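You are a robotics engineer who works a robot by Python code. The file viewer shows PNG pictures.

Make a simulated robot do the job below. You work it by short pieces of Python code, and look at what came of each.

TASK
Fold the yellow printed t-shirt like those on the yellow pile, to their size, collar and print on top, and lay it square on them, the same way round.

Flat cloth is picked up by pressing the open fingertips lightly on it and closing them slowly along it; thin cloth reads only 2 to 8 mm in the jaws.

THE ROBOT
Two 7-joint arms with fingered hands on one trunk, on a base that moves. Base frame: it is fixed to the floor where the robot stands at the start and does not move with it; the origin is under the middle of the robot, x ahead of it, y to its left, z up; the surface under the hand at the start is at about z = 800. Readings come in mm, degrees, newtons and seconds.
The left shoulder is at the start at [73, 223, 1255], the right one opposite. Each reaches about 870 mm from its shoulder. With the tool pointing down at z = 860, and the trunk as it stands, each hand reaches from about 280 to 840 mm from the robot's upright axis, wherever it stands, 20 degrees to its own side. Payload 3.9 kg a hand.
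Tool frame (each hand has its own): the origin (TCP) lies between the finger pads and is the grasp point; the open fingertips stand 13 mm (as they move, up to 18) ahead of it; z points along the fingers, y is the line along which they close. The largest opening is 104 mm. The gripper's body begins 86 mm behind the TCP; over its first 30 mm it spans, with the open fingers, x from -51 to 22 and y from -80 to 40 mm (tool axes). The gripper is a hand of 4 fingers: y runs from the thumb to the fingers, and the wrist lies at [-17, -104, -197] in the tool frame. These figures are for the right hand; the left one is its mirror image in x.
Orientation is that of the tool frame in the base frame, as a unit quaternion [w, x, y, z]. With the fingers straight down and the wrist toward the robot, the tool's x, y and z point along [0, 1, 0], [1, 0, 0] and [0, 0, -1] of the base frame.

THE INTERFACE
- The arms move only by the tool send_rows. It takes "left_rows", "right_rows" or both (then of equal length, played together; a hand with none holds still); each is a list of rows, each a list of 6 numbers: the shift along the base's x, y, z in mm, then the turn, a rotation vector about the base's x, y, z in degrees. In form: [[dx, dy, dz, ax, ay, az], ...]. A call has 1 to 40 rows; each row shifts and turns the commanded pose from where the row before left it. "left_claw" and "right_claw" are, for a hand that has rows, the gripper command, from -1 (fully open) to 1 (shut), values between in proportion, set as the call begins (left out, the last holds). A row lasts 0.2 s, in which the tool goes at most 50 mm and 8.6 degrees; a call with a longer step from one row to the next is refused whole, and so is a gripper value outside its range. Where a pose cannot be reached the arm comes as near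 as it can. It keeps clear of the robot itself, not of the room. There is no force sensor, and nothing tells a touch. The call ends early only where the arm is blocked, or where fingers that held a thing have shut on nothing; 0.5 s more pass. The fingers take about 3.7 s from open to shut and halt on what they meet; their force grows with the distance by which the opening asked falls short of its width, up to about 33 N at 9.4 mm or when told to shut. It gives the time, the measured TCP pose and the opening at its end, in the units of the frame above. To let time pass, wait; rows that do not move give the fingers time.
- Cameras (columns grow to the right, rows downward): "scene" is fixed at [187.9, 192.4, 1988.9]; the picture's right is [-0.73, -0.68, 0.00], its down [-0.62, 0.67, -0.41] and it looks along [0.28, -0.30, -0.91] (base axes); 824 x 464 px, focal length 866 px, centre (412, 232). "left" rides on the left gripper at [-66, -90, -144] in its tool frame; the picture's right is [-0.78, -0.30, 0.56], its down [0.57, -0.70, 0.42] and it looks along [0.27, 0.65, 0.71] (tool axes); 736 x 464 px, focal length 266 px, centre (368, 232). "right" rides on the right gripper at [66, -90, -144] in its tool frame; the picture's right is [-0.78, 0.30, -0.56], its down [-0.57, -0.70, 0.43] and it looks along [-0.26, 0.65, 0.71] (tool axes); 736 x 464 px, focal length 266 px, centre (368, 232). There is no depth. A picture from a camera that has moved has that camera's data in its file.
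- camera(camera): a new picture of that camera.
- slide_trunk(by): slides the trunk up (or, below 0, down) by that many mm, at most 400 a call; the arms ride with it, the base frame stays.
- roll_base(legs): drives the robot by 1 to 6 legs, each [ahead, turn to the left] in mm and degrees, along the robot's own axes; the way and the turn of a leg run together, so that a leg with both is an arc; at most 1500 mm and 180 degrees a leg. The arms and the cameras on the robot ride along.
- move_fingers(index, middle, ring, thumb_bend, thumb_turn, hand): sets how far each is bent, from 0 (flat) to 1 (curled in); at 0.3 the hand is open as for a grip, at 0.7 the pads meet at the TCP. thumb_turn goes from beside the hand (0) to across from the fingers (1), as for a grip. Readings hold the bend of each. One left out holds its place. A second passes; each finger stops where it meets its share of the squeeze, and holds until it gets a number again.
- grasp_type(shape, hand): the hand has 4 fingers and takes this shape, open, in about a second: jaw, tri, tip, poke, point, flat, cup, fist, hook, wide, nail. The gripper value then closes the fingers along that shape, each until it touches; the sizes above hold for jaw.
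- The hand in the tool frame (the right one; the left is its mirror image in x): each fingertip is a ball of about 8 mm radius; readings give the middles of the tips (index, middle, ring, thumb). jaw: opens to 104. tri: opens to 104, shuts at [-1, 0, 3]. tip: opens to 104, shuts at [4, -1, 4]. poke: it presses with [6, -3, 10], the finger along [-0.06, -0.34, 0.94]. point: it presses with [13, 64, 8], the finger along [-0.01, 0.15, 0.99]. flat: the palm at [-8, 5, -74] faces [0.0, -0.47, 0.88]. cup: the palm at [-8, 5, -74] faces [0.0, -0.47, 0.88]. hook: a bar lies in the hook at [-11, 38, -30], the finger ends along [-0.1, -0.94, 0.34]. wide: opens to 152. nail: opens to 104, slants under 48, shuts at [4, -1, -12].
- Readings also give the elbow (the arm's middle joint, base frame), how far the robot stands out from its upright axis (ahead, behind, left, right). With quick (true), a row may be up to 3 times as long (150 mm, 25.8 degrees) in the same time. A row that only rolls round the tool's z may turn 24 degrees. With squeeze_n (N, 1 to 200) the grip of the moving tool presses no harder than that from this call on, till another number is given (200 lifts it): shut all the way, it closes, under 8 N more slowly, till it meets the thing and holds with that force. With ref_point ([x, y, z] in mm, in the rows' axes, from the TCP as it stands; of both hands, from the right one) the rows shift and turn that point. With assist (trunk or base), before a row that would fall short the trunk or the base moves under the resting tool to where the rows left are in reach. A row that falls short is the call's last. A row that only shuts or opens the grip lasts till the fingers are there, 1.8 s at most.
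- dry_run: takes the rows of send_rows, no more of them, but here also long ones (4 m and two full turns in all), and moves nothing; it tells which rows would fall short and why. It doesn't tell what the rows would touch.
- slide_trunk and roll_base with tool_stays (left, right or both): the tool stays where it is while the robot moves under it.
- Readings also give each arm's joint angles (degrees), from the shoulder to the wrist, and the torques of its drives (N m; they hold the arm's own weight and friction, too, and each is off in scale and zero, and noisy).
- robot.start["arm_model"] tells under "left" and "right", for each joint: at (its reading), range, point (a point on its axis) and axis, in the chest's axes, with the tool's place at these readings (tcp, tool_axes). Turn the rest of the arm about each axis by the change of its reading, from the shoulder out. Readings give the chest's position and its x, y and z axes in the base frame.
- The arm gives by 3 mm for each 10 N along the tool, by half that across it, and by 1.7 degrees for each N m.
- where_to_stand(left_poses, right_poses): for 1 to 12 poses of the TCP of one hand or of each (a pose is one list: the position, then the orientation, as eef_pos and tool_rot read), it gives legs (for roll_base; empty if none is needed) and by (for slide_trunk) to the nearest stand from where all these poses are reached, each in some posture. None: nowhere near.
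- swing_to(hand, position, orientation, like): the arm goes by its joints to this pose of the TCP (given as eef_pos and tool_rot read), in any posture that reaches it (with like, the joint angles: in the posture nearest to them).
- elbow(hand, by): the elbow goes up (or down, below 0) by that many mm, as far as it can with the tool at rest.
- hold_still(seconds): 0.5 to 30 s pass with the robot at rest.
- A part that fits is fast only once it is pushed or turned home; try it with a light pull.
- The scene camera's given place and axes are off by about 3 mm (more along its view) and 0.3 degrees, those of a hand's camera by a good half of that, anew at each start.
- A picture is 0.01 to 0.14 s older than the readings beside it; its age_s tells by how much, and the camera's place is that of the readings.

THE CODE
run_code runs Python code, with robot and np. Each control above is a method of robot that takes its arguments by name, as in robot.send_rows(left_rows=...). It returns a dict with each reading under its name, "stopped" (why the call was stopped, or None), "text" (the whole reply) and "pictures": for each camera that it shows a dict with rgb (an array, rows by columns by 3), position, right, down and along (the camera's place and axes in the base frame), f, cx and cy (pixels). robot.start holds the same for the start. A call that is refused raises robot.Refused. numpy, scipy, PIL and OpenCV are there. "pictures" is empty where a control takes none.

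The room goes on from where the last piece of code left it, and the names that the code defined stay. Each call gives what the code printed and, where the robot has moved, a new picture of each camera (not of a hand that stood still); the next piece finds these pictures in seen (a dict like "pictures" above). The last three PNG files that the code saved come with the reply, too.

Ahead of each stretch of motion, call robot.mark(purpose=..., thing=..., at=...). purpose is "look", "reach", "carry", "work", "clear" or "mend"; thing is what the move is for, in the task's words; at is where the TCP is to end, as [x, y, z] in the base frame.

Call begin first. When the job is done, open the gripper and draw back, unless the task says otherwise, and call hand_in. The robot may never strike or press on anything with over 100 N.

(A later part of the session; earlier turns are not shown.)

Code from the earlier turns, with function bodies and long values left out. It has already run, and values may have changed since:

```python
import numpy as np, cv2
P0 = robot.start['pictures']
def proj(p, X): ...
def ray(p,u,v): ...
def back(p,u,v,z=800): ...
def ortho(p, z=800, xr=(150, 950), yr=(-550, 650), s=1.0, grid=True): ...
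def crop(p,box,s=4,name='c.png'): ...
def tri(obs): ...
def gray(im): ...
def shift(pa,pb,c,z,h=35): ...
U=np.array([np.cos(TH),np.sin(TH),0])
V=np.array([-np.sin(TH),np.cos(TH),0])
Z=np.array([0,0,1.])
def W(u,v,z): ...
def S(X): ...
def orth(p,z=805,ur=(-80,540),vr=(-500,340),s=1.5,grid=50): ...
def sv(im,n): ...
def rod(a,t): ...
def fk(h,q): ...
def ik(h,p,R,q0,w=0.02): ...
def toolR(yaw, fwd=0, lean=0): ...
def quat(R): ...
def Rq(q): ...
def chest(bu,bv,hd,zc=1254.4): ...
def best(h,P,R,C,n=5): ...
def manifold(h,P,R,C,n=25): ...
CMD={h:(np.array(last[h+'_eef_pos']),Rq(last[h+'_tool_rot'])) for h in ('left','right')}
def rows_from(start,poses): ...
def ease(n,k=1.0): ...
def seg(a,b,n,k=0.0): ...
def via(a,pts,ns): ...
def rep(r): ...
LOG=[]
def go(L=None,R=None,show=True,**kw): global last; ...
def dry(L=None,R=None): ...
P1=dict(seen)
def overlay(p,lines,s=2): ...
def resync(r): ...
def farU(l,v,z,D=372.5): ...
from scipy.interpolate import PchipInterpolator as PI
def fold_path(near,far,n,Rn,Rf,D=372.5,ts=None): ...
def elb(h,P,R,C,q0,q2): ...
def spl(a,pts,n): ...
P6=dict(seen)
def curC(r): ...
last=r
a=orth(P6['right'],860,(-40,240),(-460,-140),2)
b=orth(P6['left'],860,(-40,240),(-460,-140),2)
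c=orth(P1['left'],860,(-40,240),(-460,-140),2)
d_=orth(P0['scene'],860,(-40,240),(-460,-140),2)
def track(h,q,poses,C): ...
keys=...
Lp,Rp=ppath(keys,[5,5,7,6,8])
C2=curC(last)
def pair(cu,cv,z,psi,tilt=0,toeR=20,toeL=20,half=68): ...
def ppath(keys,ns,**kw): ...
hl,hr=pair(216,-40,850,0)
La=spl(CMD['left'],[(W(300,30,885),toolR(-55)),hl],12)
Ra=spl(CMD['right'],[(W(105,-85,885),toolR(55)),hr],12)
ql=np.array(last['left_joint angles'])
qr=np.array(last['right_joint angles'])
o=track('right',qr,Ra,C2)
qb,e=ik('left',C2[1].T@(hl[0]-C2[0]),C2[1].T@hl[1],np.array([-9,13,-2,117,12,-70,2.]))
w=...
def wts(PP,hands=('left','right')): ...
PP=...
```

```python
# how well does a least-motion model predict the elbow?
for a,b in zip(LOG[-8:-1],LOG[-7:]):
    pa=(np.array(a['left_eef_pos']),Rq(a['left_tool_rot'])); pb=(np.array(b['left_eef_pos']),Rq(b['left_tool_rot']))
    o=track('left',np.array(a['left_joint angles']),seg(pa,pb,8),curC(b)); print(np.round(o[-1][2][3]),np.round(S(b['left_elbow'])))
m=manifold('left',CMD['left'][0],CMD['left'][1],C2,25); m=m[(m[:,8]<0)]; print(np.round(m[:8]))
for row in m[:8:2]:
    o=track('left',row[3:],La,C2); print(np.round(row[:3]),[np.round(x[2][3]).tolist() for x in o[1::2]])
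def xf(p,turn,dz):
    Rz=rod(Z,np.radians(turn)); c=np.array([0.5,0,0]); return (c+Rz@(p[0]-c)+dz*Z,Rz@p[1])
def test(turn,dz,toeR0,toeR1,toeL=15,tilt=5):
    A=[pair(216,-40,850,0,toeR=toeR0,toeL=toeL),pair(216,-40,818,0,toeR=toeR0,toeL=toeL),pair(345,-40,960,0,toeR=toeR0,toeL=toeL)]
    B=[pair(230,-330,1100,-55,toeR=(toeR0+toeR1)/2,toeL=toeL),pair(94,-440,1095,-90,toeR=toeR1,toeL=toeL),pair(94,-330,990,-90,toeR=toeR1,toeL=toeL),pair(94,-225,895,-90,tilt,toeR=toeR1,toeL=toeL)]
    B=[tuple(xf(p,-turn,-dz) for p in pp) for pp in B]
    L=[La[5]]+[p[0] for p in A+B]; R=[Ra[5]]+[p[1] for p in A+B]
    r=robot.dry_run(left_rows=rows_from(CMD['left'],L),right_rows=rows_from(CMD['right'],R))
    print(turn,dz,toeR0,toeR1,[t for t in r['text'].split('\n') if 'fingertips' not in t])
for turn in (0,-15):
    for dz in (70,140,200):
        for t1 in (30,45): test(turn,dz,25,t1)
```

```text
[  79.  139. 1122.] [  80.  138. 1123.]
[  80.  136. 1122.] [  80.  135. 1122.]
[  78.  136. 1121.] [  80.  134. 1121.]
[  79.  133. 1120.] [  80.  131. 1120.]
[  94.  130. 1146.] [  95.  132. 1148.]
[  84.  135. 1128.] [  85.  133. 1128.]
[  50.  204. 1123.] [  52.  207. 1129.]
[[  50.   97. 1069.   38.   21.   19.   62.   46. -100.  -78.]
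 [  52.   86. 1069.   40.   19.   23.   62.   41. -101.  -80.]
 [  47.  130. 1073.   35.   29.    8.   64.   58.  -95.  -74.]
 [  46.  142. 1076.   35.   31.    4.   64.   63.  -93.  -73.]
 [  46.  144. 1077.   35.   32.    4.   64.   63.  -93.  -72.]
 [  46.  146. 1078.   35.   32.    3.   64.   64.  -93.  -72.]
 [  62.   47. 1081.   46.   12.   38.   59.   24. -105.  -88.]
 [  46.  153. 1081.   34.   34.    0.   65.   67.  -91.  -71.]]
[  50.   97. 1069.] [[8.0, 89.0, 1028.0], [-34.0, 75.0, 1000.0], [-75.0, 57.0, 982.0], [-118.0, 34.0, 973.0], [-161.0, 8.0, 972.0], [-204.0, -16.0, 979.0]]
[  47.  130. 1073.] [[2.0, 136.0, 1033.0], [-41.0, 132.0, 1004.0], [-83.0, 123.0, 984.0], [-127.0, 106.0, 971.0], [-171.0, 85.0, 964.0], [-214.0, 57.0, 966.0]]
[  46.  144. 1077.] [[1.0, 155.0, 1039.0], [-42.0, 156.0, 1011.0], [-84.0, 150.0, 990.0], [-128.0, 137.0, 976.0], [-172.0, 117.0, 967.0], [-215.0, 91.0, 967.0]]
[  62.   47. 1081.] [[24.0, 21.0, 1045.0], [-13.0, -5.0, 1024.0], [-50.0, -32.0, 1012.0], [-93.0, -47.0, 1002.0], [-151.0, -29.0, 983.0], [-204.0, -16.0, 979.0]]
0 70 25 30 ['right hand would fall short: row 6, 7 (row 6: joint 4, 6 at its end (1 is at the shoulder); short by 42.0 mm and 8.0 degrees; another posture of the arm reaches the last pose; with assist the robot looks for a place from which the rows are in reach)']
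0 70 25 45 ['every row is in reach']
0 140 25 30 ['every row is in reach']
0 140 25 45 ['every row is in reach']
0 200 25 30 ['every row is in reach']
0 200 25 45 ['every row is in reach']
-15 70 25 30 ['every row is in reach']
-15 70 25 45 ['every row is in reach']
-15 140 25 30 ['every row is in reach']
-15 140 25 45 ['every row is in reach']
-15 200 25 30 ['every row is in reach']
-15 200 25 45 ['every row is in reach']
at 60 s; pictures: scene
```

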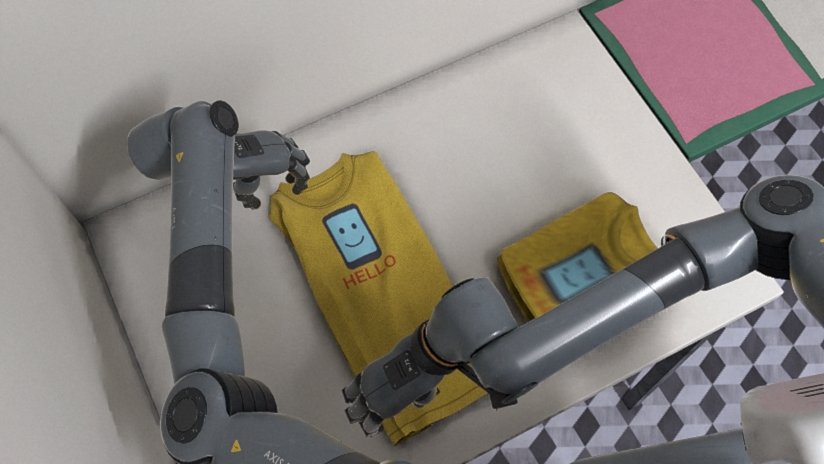

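```python
KW=dict(toeR=25,toeL=15,half=62)
hl,hr=pair(216,-40,840,0,**KW)
robot.mark(purpose='reach',thing='yellow t-shirt, middle fold line',at=[float(x) for x in W(216,22,820)])
r=robot.elbow(hand='left',by=-53); last=r; rep(r)
La=spl(CMD['left'],[(W(300,25,880),toolR(-52)),hl],12); Ra=spl(CMD['right'],[(W(105,-85,885),toolR(57)),hr],12)
o=track('left',np.array(r['left_joint angles']),La,C2); vmax=max(x[2][3][1] for x in o); print([np.round(x[2][3]).tolist() for x in o[1::2]])
d=dry(La,Ra)
if 'every row is in reach' in d['text'] and vmax<185:
    r=go(La[:7],Ra[:7],left_claw=0.04,right_claw=0.04)
    o=track('left',np.array(r['left_joint angles']),La[7:],C2); vmax=max(x[2][3][1] for x in o); print(vmax)
    if not r['stopped'] and vmax<180: r=go(La[7:],Ra[7:])
```

```text
t 60.9 stopped None chest z 1255.0 base [1.1, 1.9, -36.4]
left tcp [384.6  38.8 895.5] err [-0.4  0.8  0.5] w 43.8 elbow [  45.  145. 1077.] tipz [891.6 891.  895.4 892.5]
   q [34.5, 32.0, 3.6, 64.8, 63.6, -92.7, -72.4] tq [23.08, 7.85, 4.09, 5.14, 0.05, 0.2, -0.06] bend [0.53, 0.53, 0.53, 0.53, 1.0]
right tcp [ 30.5  25.9 895.9] err [0.5 0.9 0.9] w 44.4 elbow [ -34. -420. 1140.] tipz [892.5 892.  896.2 893.5]
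   q [65.6, 13.2, -88.1, 107.0, 58.9, -47.0, 5.1] tq [8.51, -1.14, 12.07, 2.73, -1.08, 0.84, 0.0] bend [0.53, 0.53, 0.53, 0.53, 1.0]
[[-0.0, 155.0, 1037.0], [-45.0, 155.0, 1009.0], [-89.0, 146.0, 988.0], [-134.0, 130.0, 973.0], [-178.0, 107.0, 966.0], [-221.0, 78.0, 967.0]]
every row is in reach
left fingertips at the last pose, as now bent (base frame): [[564.0, -66.0, 836.0], [575.0, -49.0, 836.0], [587.0, -32.0, 840.0], [519.0, -24.0, 837.0]]
right fingertips at the last pose, as now bent (base frame): [[532.0, -146.0, 837.0], [534.0, -167.0, 837.0], [536.0, -187.0, 841.0], [472.0, -161.0, 838.0]]
t 62.9 stopped None chest z 1255.1 base [1.1, 1.9, -36.4]
left tcp [285.5  25.1 876.3] err [-0.4  1.4  0.6] w 48.8 elbow [-111.  150.  983.] tipz [871.5 872.1 875.5 873.2]
   q [2.5, 18.4, 5.7, 109.7, 35.6, -79.8, -25.3] tq [13.97, 4.51, 3.54, 5.87, -0.18, 0.44, -0.1] bend [0.51, 0.51, 0.51, 0.51, 1.0]
right tcp [119.3 -92.2 881.4] err [0.6 1.  0.2] w 48.8 elbow [ -87. -498. 1110.] tipz [877.8 877.5 881.  878.6]
   q [53.6, 28.5, -82.8, 111.0, 35.8, -51.6, 33.1] tq [9.42, -0.75, 11.3, 3.75, -1.34, 0.61, 0.01] bend [0.51, 0.51, 0.51, 0.52, 1.0]
141.054433034704
t 65.1 stopped None chest z 1254.1 base [1.1, 1.9, -36.4]
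left tcp [216.1  23.6 839.7] err [ 0.1  1.6 -0.3] w 48.8 elbow [-214.  146.  975.] tipz [835.1 835.7 839.  836.4]
   q [-15.5, 13.0, -6.4, 121.0, 5.6, -67.7, 10.1] tq [7.78, 1.44, 2.22, 6.72, -0.68, 0.52, -0.03] bend [0.51, 0.51, 0.51, 0.51, 1.0]
right tcp [ 216.3 -100.5  840.3] err [0.3 1.5 0.3] w 48.8 elbow [ -81. -436. 1077.] tipz [836.6 836.4 840.1 837.5]
   q [50.1, 15.0, -78.6, 87.5, 22.8, -55.7, 51.7] tq [10.45, -1.42, 10.69, 4.12, -1.38, 0.5, 0.04] bend [0.51, 0.51, 0.51, 0.52, 1.0]
at 65 s; pictures: scene, right, left
```

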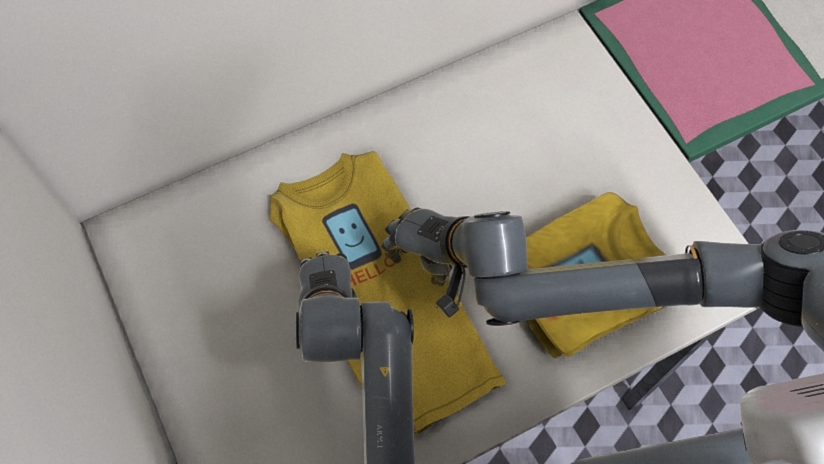

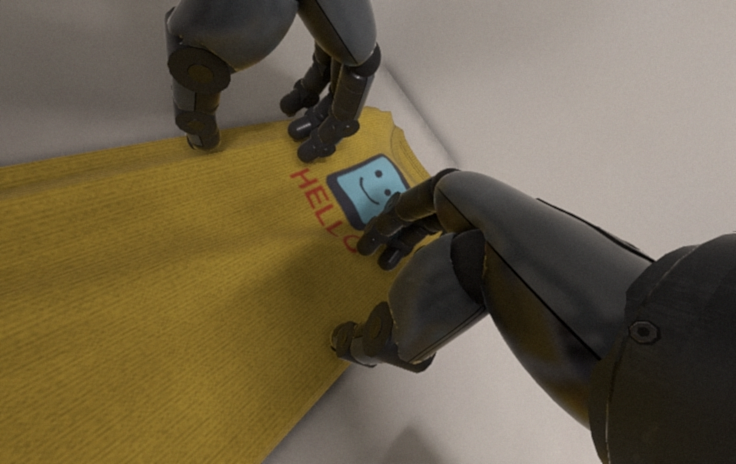

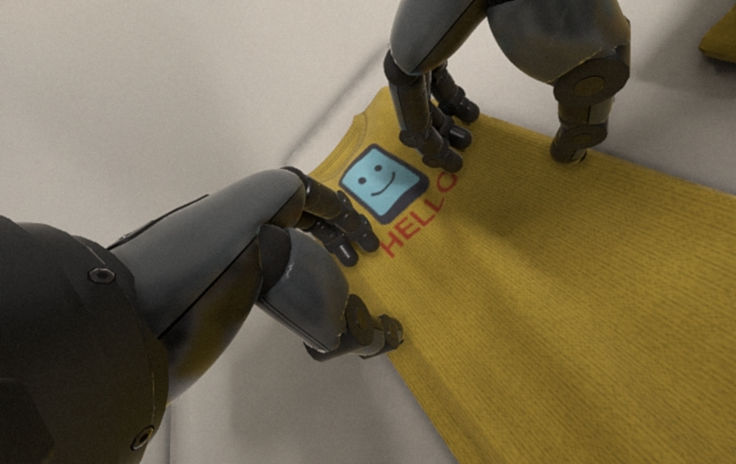

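```python
P13=dict(seen)
def tipsS(r,h): return S(np.array(r[h+'_fingertips'])@Rq(r[h+'_tool_rot']).T+np.array(r[h+'_eef_pos']))
ims=[]
for k in ('left','right'):
    im=orth(P13[k],816,(100,320),(-170,90),2.4)
    for h in ('left','right'):
        for t in tipsS(last,h): cv2.circle(im,(int((90-t[1])*2.4),int((320-t[0])*2.4)),19,(255,0,255),1)
    ims.append(im)
sv(np.hstack(ims),'a.png')
print(tipsS(last,'left'),tipsS(last,'right'))
X,e=tri([(P13['left'],(390,247)),(P13['right'],(303,181))]); print('H',S(X),e)
X,e=tri([(P13['left'],(379,180)),(P13['right'],(368,188))]); print('face',S(X),e)
```

```text
[[245.1   5.4 835.1]
 [250.6  25.3 835.7]
 [256.3  46.2 839. ]
 [184.8  31.9 836.4]] [[ 241.   -77.6  836.6]
 [ 250.9  -96.6  836.4]
 [ 259.9 -115.9  840.1]
 [ 185.5 -114.6  837.5]]
H [258.5   0.8 799.2] [array([0.4, 0.4]), array([ 0.4, -0.2])]
face [298.5 -36.7 824.7] [array([1.4, 1.3]), array([ 1.5, -1.1])]
at 65 s; pictures: a.png
```

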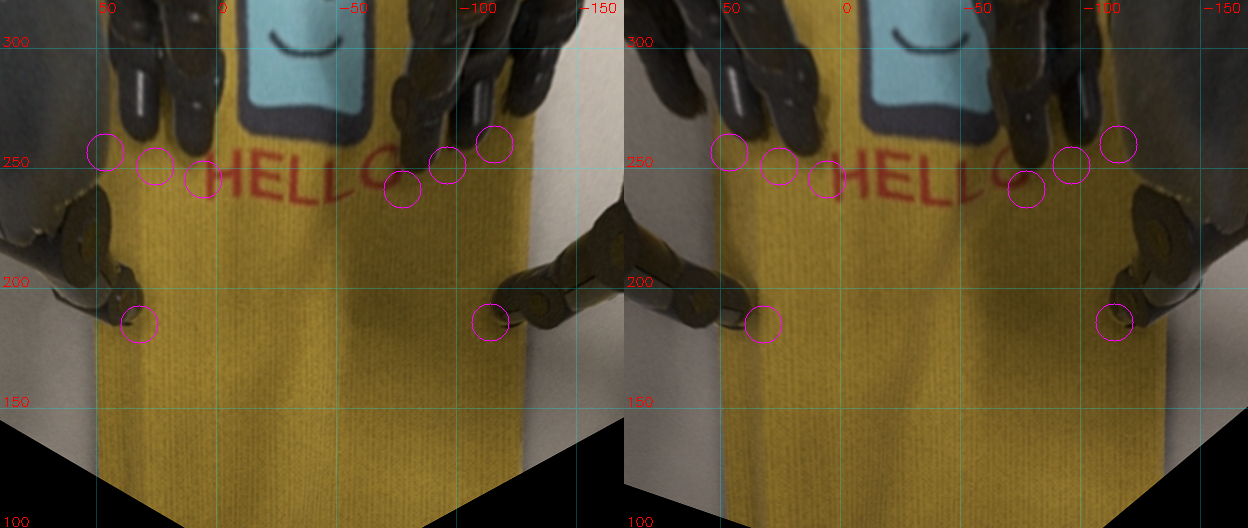

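```python
hl,hr=pair(216,-43,817,0,**KW)
r=go(seg(CMD['left'],hl,4,0.6),seg(CMD['right'],hr,4,0.6))
```

```text
t 66.3 stopped None chest z 1254.6 base [1.1, 1.9, -36.4]
left tcp [215.6  20.4 818.4] err [-0.4  1.4  1.4] w 49.1 elbow [-217.  142.  975.] tipz [813.9 814.5 817.9 815. ]
   q [-15.9, 12.3, -7.3, 117.6, 4.4, -63.8, 10.2] tq [5.23, 0.87, 1.4, 5.31, -0.4, 0.35, -0.05] bend [0.51, 0.51, 0.51, 0.51, 1.0]
right tcp [ 216.1 -103.6  819.3] err [0.1 1.4 2.3] w 49.1 elbow [ -86. -432. 1070.] tipz [815.6 815.6 819.3 816.4]
   q [48.5, 14.1, -79.5, 84.4, 21.0, -52.8, 51.7] tq [8.38, -1.12, 8.33, 3.09, -0.81, 0.4, 0.05] bend [0.51, 0.51, 0.51, 0.52, 1.0]
at 66 s; pictures: scene, right, left
```

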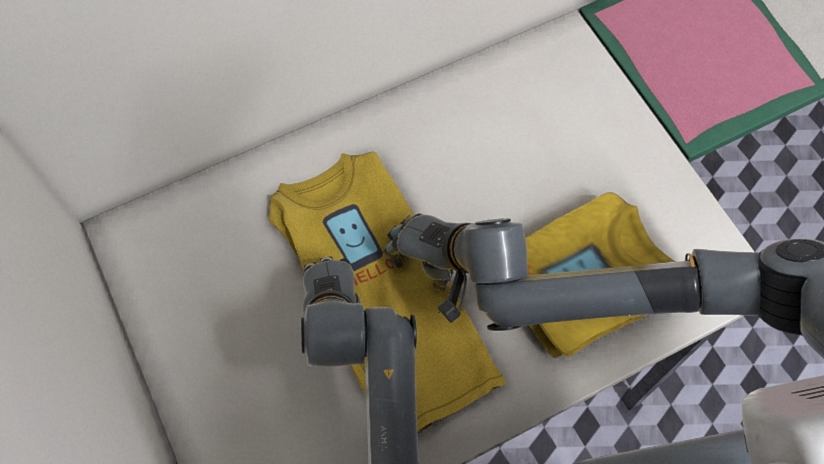

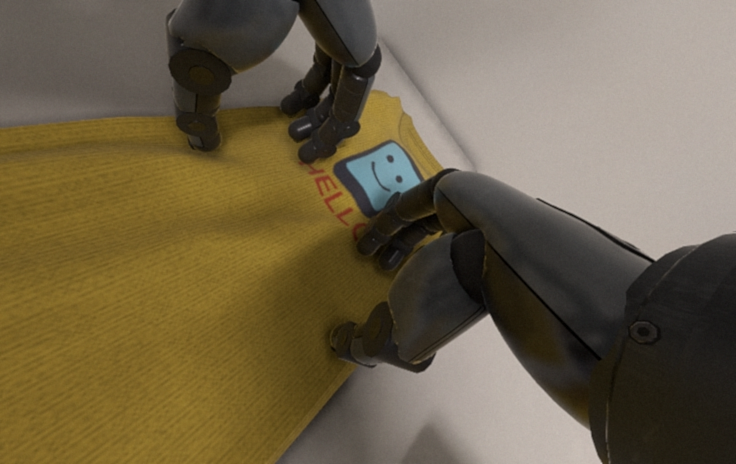

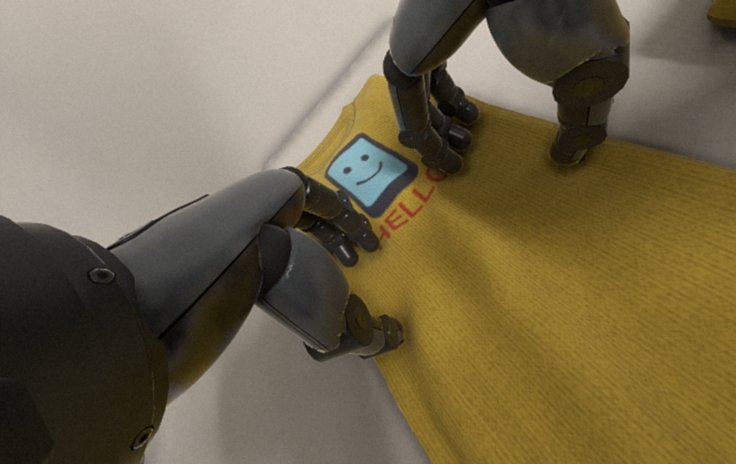

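```python
robot.mark(purpose='work',thing='yellow t-shirt, pinch middle fold line',at=[float(x) for x in W(216,19,816)])
hl,hr=pair(216,-43,816,0,**KW)
r=go(seg(CMD['left'],(hl[0]-0.5*Z,hl[1]),10),seg(CMD['right'],hr,10),left_claw=1,right_claw=1)
print(r['left_fingertips'],r['right_fingertips'])
```

```text
t 70.8 stopped None chest z 1254.1 base [1.1, 1.9, -36.4]
left tcp [215.5  19.  819.1] err [-0.5 -0.   3.6] w 0.0 elbow [-216.  143.  974.] tipz [814.2 815.3 818.1 815.1]
   q [-15.8, 12.2, -7.3, 117.6, 4.6, -63.9, 10.3] tq [4.79, 2.31, 3.18, 4.3, -0.76, 0.19, -0.17] bend [0.68, 0.7, 0.71, 0.69, 1.0]
right tcp [ 215.3 -102.4  820.3] err [-0.7  2.6  4.3] w 0.0 elbow [ -86. -432. 1070.] tipz [815.7 815.1 819.9 816.6]
   q [48.5, 14.1, -79.5, 84.5, 21.0, -52.8, 51.7] tq [8.27, -0.31, 7.68, 2.27, -0.68, -0.24, -0.08] bend [0.67, 0.69, 0.71, 0.7, 1.0]
[[-6.8, 5.0, 4.9], [10.7, 6.4, 3.8], [29.4, 2.0, 0.9], [0.6, -13.2, 4.0]] [[7.4, 8.4, 4.6], [-10.9, 7.3, 5.2], [-29.4, 1.5, 0.4], [-0.7, -9.9, 3.7]]
at 71 s; pictures: scene, right, left
```

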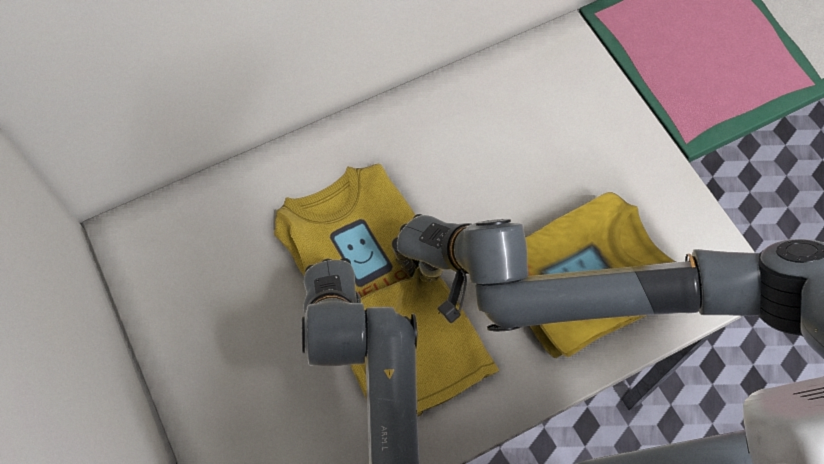

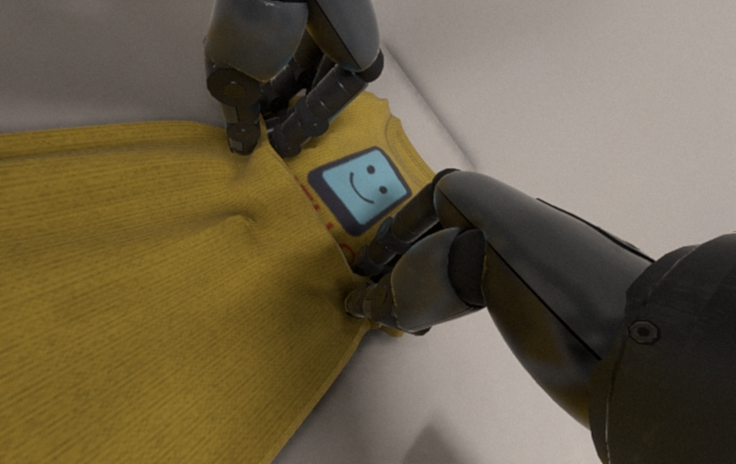

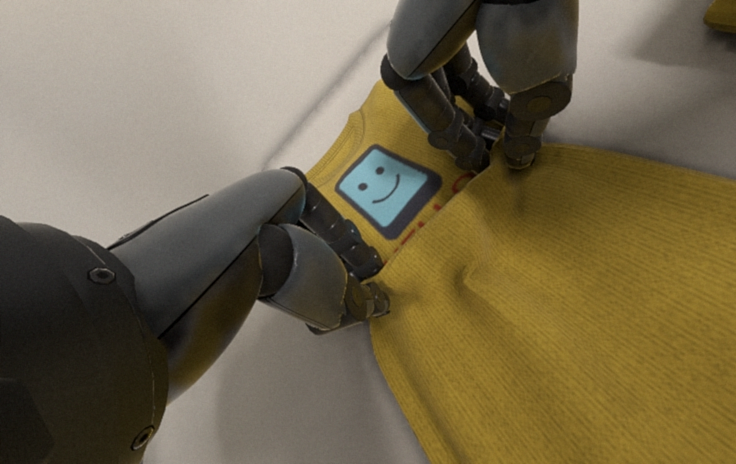

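```python
robot.mark(purpose='work',thing='yellow t-shirt, lift at the middle to halve it',at=[float(x) for x in W(325,19,1090)])
Lp,Rp=ppath([(216,-43,816,0,0),(226,-43,845,0,0),(325,-43,950,0,0)],[3,9],**KW)
d=dry(Lp,Rp)
if 'every row is in reach' in d['text']: r=go(Lp,Rp)
```

```text
every row is in reach
left fingertips at the last pose, as now bent (base frame): [[646.0, -89.0, 945.0], [658.0, -76.0, 945.0], [665.0, -57.0, 950.0], [636.0, -72.0, 947.0]]
right fingertips at the last pose, as now bent (base frame): [[612.0, -190.0, 946.0], [613.0, -208.0, 946.0], [609.0, -227.0, 950.0], [595.0, -200.0, 947.0]]
t 73.9 stopped None chest z 1253.7 base [1.1, 1.9, -36.4]
left tcp [325.2  20.5 949.6] err [ 0.2  1.5 -0.4] w 0.0 elbow [-75. 139. 990.] tipz [944.7 945.8 948.6 945.9]
   q [9.8, 19.4, 0.9, 112.4, 15.3, -84.4, 10.7] tq [14.24, 4.4, 4.44, 5.78, -0.96, 0.51, -0.12] bend [0.68, 0.7, 0.71, 0.69, 1.0]
right tcp [ 324.5 -102.9  950.9] err [-0.5  2.1  0.9] w 0.0 elbow [ -23. -396. 1152.] tipz [946.2 945.7 950.6 947.3]
   q [67.6, 8.8, -69.1, 71.5, 44.1, -57.0, 37.8] tq [12.81, 1.24, 11.27, 1.8, -1.62, 0.37, -0.03] bend [0.67, 0.69, 0.71, 0.7, 1.0]
at 74 s; pictures: scene, right, left
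```

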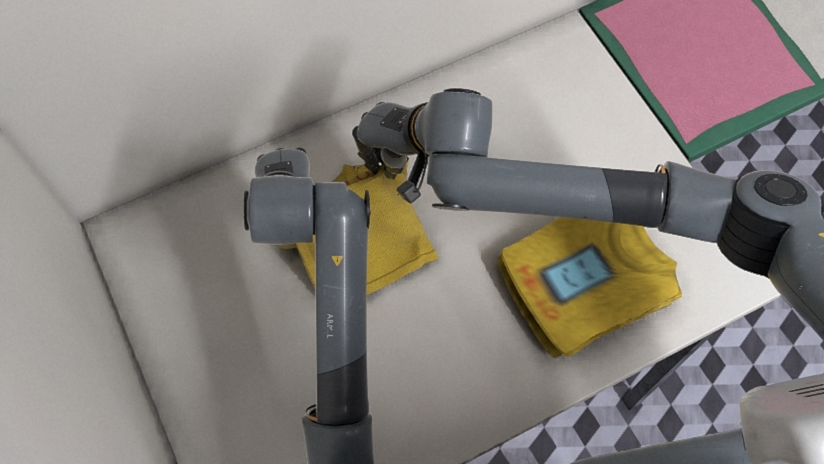

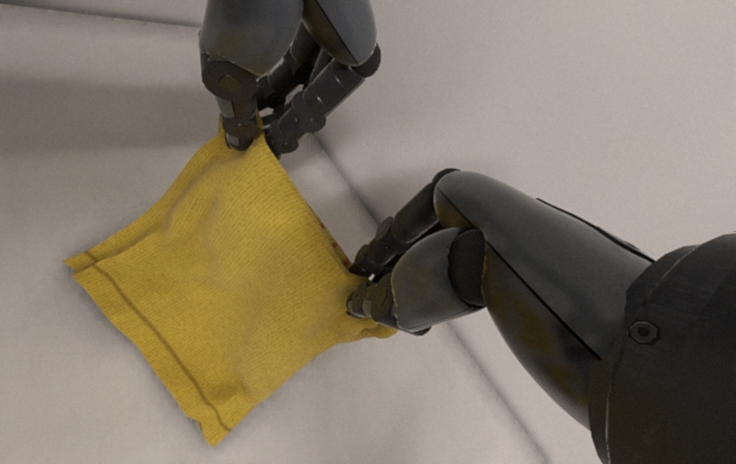

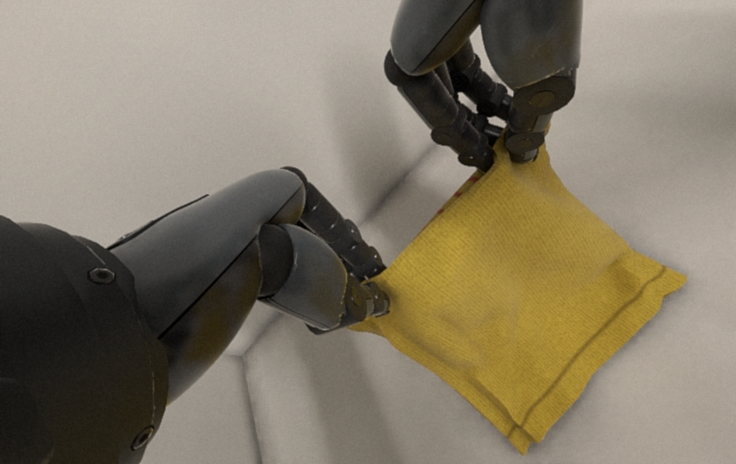

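```python
r=robot.slide_trunk(by=145); last=r
for h in CMD: CMD[h]=(CMD[h][0]+145*Z,CMD[h][1])
rep(r)
```

```text
t 77.2 stopped None chest z 1399.2 base [1.1, 1.9, -36.4]
left tcp [ 324.8   20.5 1094.4] err [-0.2  1.5 -0.6] w 0.0 elbow [ -75.  138. 1135.] tipz [1089.5 1090.6 1093.4 1090.7]
   q [9.6, 19.2, 0.8, 112.5, 15.1, -84.2, 10.6] tq [15.47, 5.03, 4.78, 5.88, -0.83, 0.36, -0.11] bend [0.68, 0.7, 0.71, 0.69, 1.0]
right tcp [ 325.4 -103.1 1094.5] err [ 0.4  1.9 -0.5] w 0.0 elbow [ -24. -397. 1297.] tipz [1089.9 1089.3 1094.2 1090.8]
   q [67.5, 8.8, -69.3, 71.3, 43.9, -56.7, 37.8] tq [12.83, 1.64, 11.27, 2.19, -1.47, 0.16, -0.03] bend [0.67, 0.69, 0.71, 0.7, 1.0]
at 77 s; pictures: scene, right, left
```

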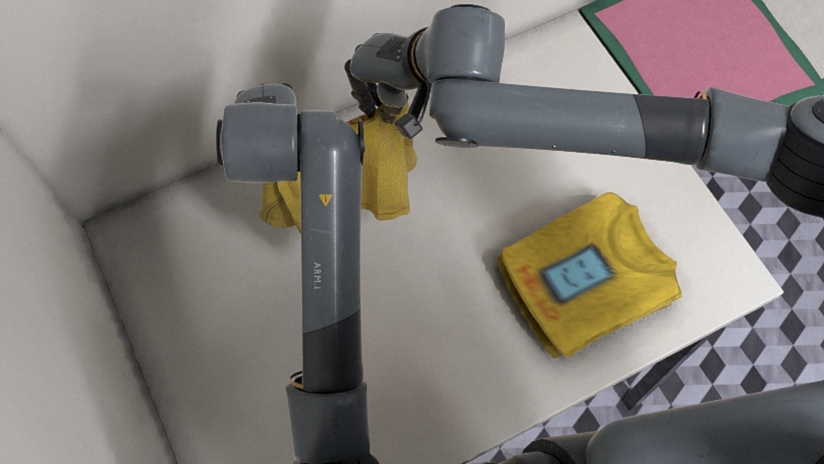

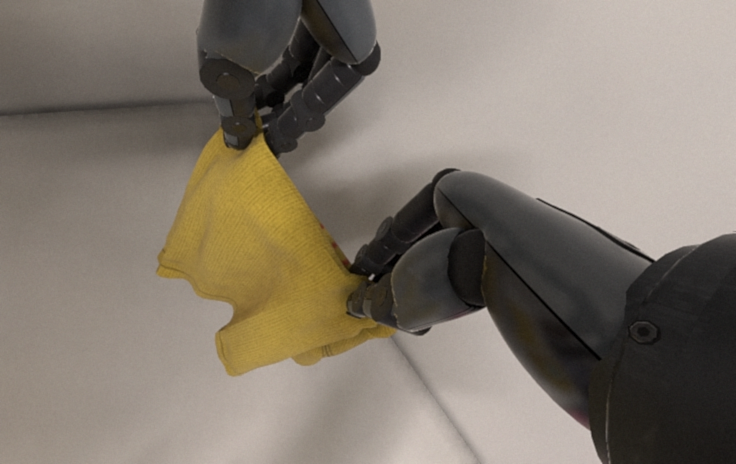

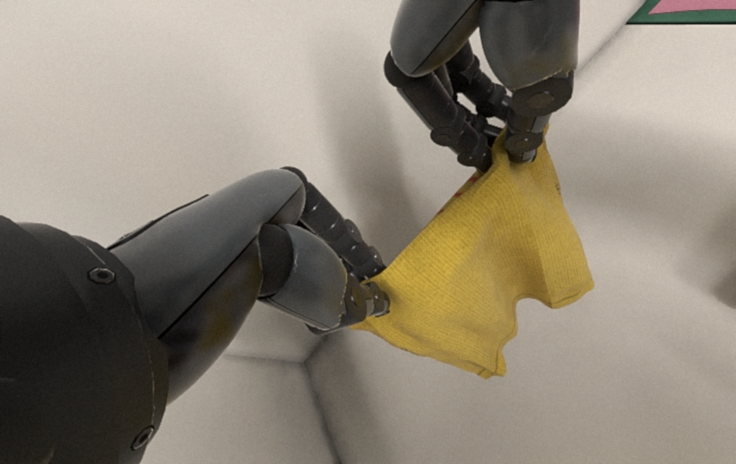

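```python
P14=dict(seen)
crop(P14['scene'],(230,70,450,250),5,'a.png')
crop(P14['right'],(130,100,430,400),3,'b.png')
crop(P14['left'],(330,100,630,400),3,'c.png')
for nm,obs in dict(hemR=[('scene',(409,212)),('left',(592,289)),('right',(229,374))],hemR2=[('scene',(380,220)),('left',(555,307)),('right',(216,336))],hemL=[('left',(487,378)),('right',(158,275))]).items():
    X,e=tri([(P14[k],uv) for k,uv in obs]); print(nm,S(X),e)
```

```text
hemR [ 266.8 -109.9  893.6] [array([-1.5,  1.1]), array([ 2.6, -1.3]), array([ 1.1, -0.7])]
hemR2 [276.3 -70.2 892.9] [array([-0.9, -0.3]), array([1.8, 1.8]), array([1.8, 0.2])]
hemL [282.9  48.3 795.6] [array([4.8, 4.1]), array([ 5.3, -3.5])]
at 77 s; pictures: a.png, b.png, c.png
```

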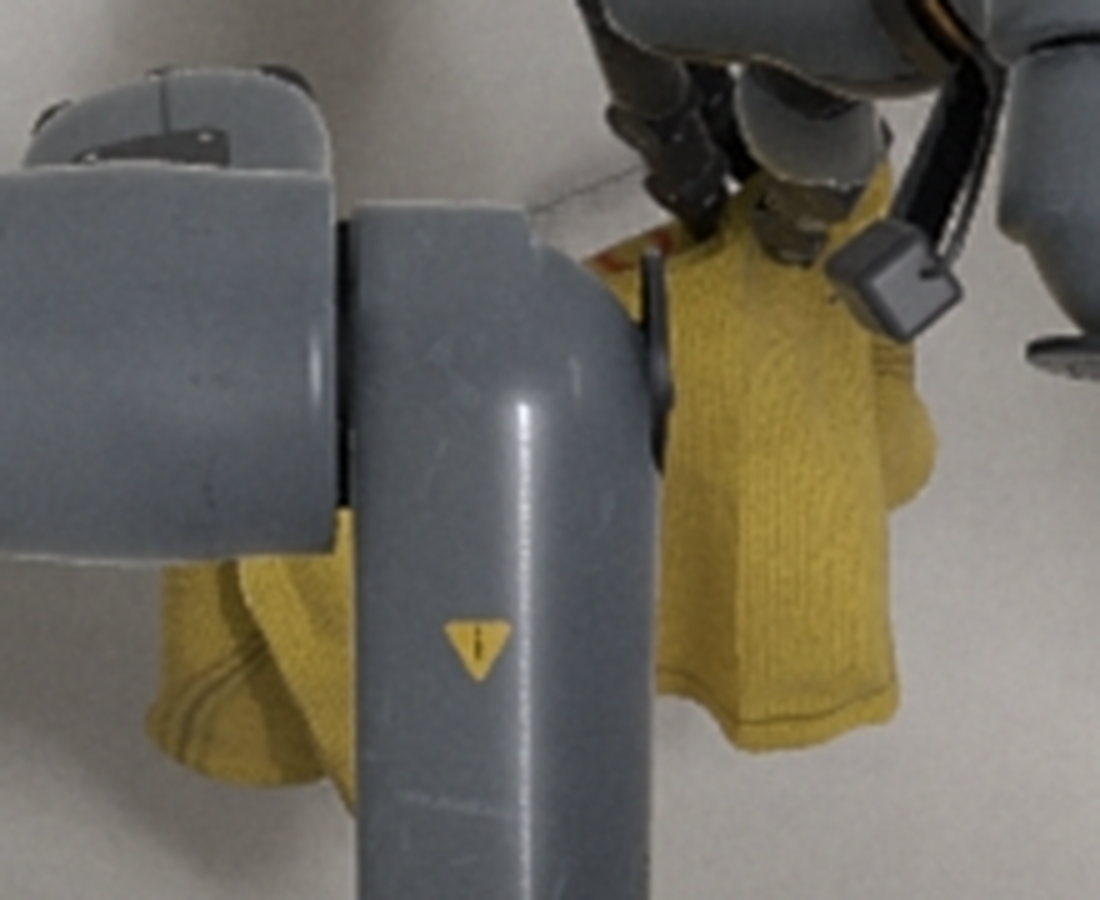

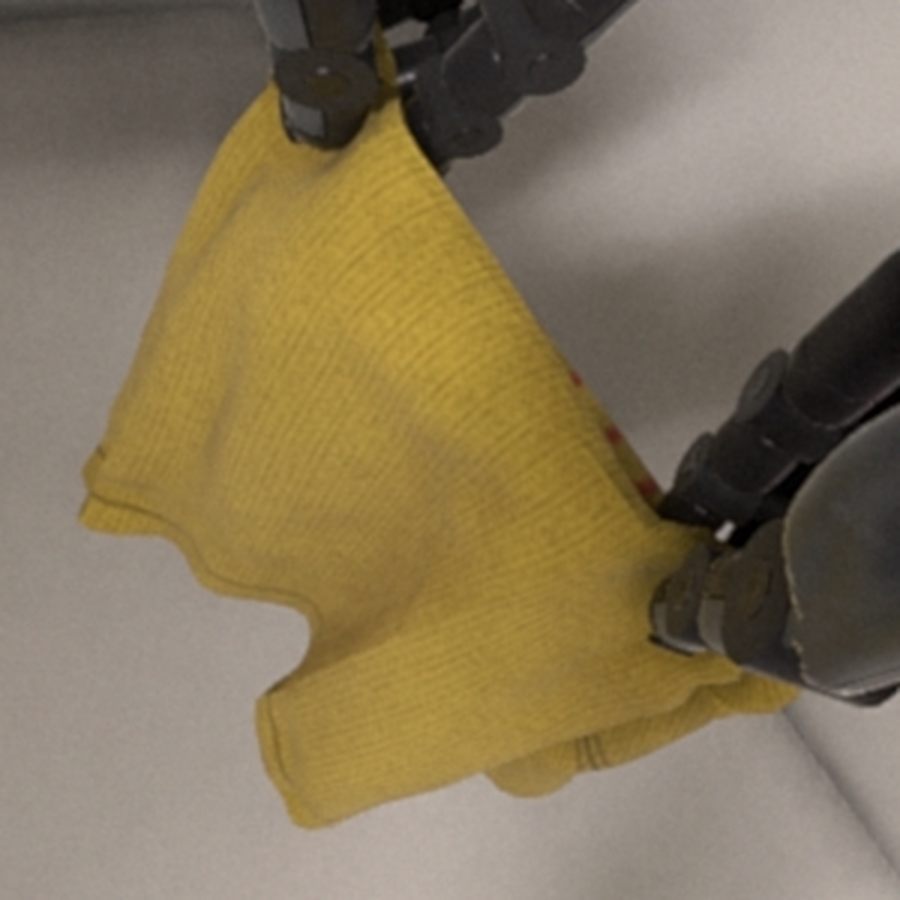

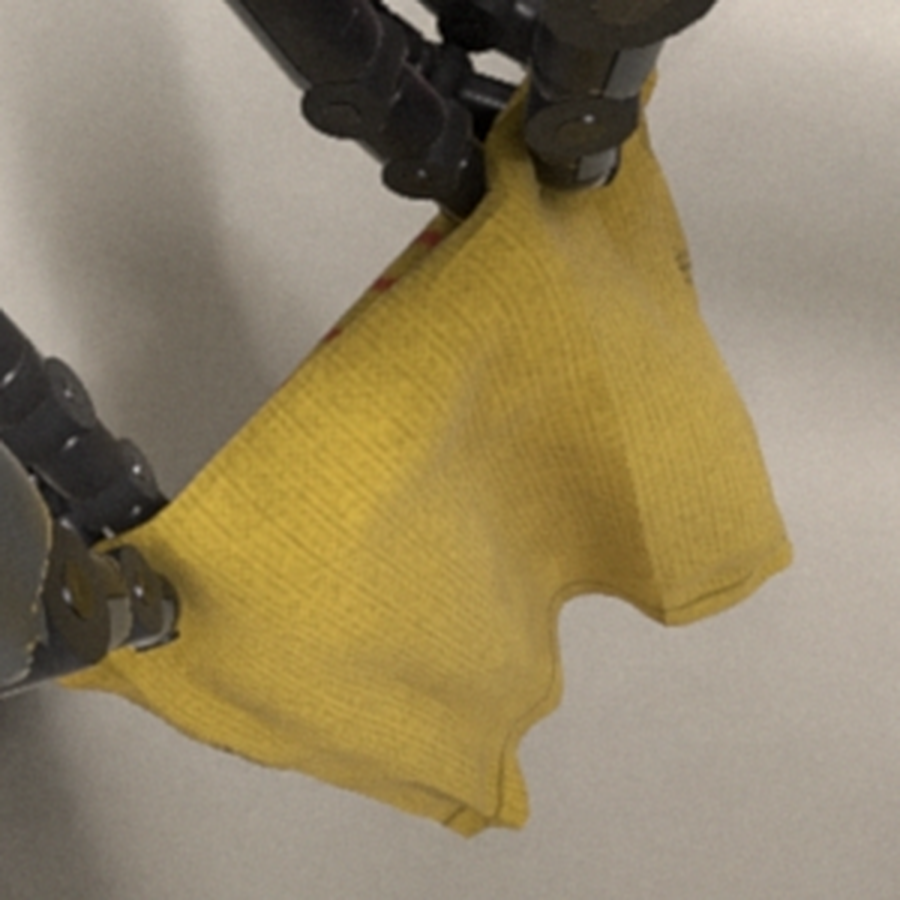

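```python
def ppath2(keys,ns,half=62):
    keys=np.array(keys,float); ts=np.r_[0,np.cumsum(ns)]
    K=PI(ts,keys)(np.arange(1,ts[-1]+1)); PP=[pair(*k[:5],toeR=k[5],toeL=k[6],half=half) for k in K]
    return [p[0] for p in PP],[p[1] for p in PP]
print([S(back(P14['scene'],261,212,z)) for z in (890,920)])
C3=curC(last)
for vs,tR in ((-490,25),(-490,30),(-475,35)):
    carry=[(325,-43,1095,0,0,25,15),(312,-85,1097,-7,0,25,15),(215,-330,1100,-50,0,(25+tR)/2,15),(108,vs+20,1097,-85,0,tR,15),(94,vs,1092,-89.5,0,tR,15)]
    lay=[carry[-1],(94,vs+8,1052,-89.5,0,tR,15),(94,-410,1025,-89.5,0,tR,15),(94,-330,952,-89.5,0,tR,15),(94,-264,904,-89.5,4,tR,15),(94,-228.5,893,-89.5,8,tR,15)]
    Lc,Rc_=ppath2(carry,[3,8,8,3]); Ll,Rl=ppath2(lay,[2,4,5,4,3])
    r=robot.dry_run(left_rows=rows_from(CMD['left'],Lc+Ll),right_rows=rows_from(CMD['right'],Rc_+Rl))
    print(vs,tR,[t for t in r['text'].split('\n') if 'fingertips' not in t])
    o=track('right',np.array(last['right_joint angles']),Rc_+Rl,C3)
    for i in (10,21,27,33,39): print('   ',i,round(o[i][0]),np.round(o[i][1]),np.round(o[i][2][3]))
    print(np.abs(np.array(rows_from(CMD['left'],Lc+Ll))).max(0), max(np.linalg.norm(x[:3]) for x in rows_from(CMD['left'],Lc+Ll)+rows_from(CMD['right'],Rc_+Rl)))
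```

```text
[array([364.4,  71.6, 890. ]), array([349.,  73., 920.])]
-490 25 ['every row is in reach']
    10 0 [ 37.  49. -58. 123.  20. -88.  81.] [-185. -581. 1254.]
    21 0 [  13.   64.  -45.  139.   17. -105.  109.] [-306. -613. 1265.]
    27 0 [  17.   49.  -61.  131.    3. -109.  115.] [-273. -570. 1206.]
    33 0 [  19.   31.  -75.  112.   -5. -108.  124.] [-239. -500. 1155.]
    39 0 [  18.   11.  -82.   89.  -13. -112.  127.] [-217. -402. 1126.]
[21.2 34.1 23.4  1.4  0.5  6.2] 39.891531995115834
-490 30 ['every row is in reach']
    10 0 [ 37.  50. -58. 124.  21. -86.  79.] [-188. -584. 1257.]
    21 0 [  13.   67.  -45.  141.   17. -100.  106.] [-314. -620. 1278.]
    27 0 [  16.   51.  -62.  132.    3. -105.  112.] [-279. -577. 1213.]
    33 0 [  19.   33.  -76.  114.   -7. -105.  120.] [-244. -507. 1158.]
    39 0 [  21.   13.  -85.   92.  -10. -111.  126.] [-207. -417. 1132.]
[21.2 34.1 23.4  1.4  0.5  6.2] 39.891531995115834
-475 35 ['every row is in reach']
    10 0 [ 37.  51. -58. 124.  22. -84.  77.] [-190. -587. 1260.]
    21 0 [   8.   62.  -42.  141.   12. -100.   98.] [-322. -604. 1250.]
    27 0 [  11.   50.  -58.  132.   -2. -102.  103.] [-299. -568. 1201.]
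    33 0 [  14.   33.  -72.  114.  -12. -102.  112.] [-266. -501. 1151.]
    39 0 [  17.   14.  -82.   92.  -17. -107.  118.] [-228. -415. 1125.]
[21.2 34.3 23.4  1.4  0.5  6.2] 40.15751701062961
at 78 s; pictures: scene
```

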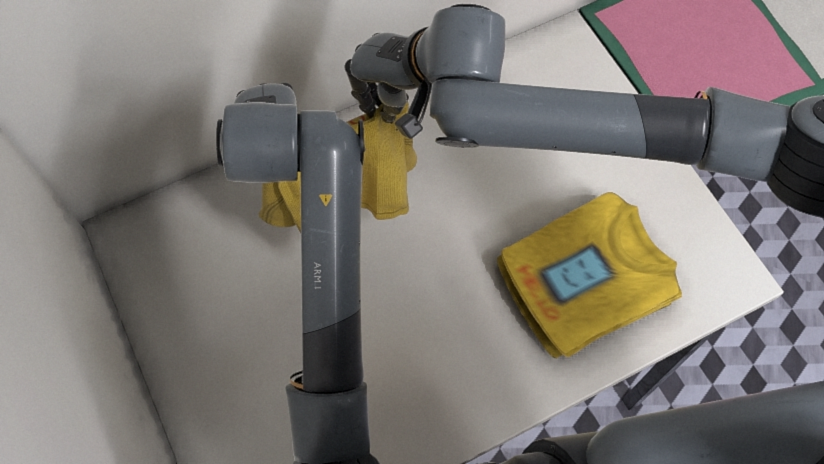

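```python
vs=-490; tR=27
carry=[(325,-43,1095,0,0,25,15),(312,-85,1097,-7,0,25,15),(215,-330,1100,-50,0,26,15),(108,vs+20,1097,-85,0,tR,15),(94,vs,1092,-89.5,0,tR,15)]
Lc,Rc_=ppath2(carry,[4,10,10,4])
robot.mark(purpose='carry',thing='yellow t-shirt, to the yellow pile',at=[float(x) for x in W(156,-228,893)])
r=go(Lc,Rc_)
```

```text
t 84.0 stopped None chest z 1399.4 base [1.1, 1.9, -36.4]
left tcp [ 154.9 -488.5 1092.5] err [-1.1  1.   0.5] w 0.0 elbow [  61.  -67. 1279.] tipz [1087.6 1088.7 1091.7 1089.6]
   q [63.1, 2.4, -53.7, 66.0, 67.9, -63.8, -25.7] tq [23.63, 1.72, 8.15, 3.29, -0.94, 0.69, -0.21] bend [0.68, 0.7, 0.71, 0.69, 1.0]
right tcp [  31.8 -490.5 1092.4] err [-0.2  0.1  0.4] w 0.0 elbow [-308. -620. 1276.] tipz [1087.6 1087.  1091.6 1088.5]
   q [14.2, 66.5, -45.5, 140.3, 17.9, -102.7, 108.9] tq [5.55, 3.88, 8.39, 3.66, -1.2, -0.65, -0.1] bend [0.69, 0.68, 0.71, 0.7, 1.0]
at 84 s; pictures: scene, right, left
```

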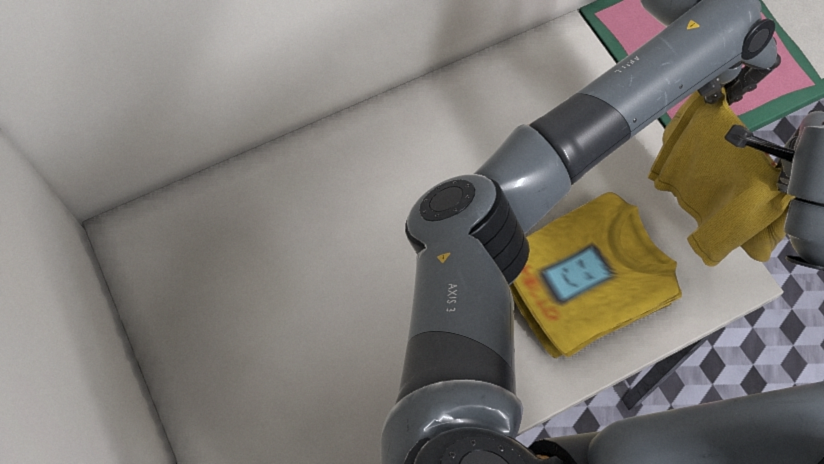

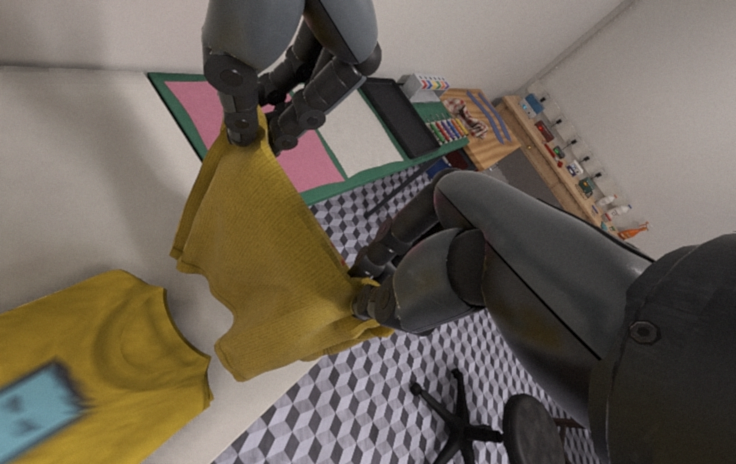

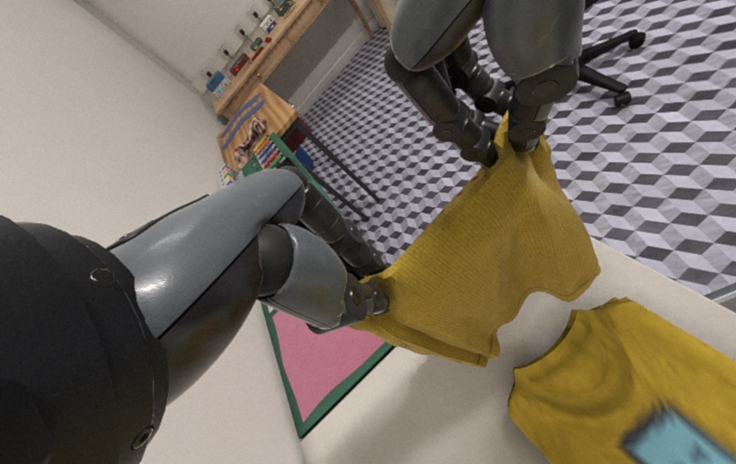

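```python
P15=dict(seen)
crop(P15['scene'],(590,60,824,320),4,'a.png')
a=orth(P15['right'],852,(-40,240),(-500,-260),2.4); b=orth(P15['left'],852,(-40,240),(-500,-260),2.4)
sv(np.hstack([a,b]),'b.png')
for nm,obs in dict(tipFar=[('scene',(637,207)),('left',(514,369)),('right',(165,289))],tipNear=[('scene',(676,262)),('left',(573,310)),('right',(211,357))],hemNear=[('scene',(711,266)),('left',(599,274)),('right',(240,381))],hemFar=[('scene',(650,178)),('left',(485,366)),('right',(171,255))]).items():
    X,e=tri([(P15[k],uv) for k,uv in obs]); print(nm,S(X),e)
```

```text
tipFar [ 148.1 -431.3  830.7] [array([-0.4, -1.1]), array([1.8, 2.9]), array([3.8, 0.5])]
tipNear [  47.6 -435.4  825.6] [array([ 0.4, -0.3]), array([1.4, 2.6]), array([ 2.4, -0.2])]
hemNear [   9.6 -438.   891.4] [array([-3.8, -0.4]), array([ 0.4, -2.2]), array([ 2.9, -0.9])]
hemFar [ 162.3 -443.3  894.4] [array([-1.4, -3. ]), array([2.3, 2.4]), array([4.7, 2.6])]
at 84 s; pictures: a.png, b.png
```

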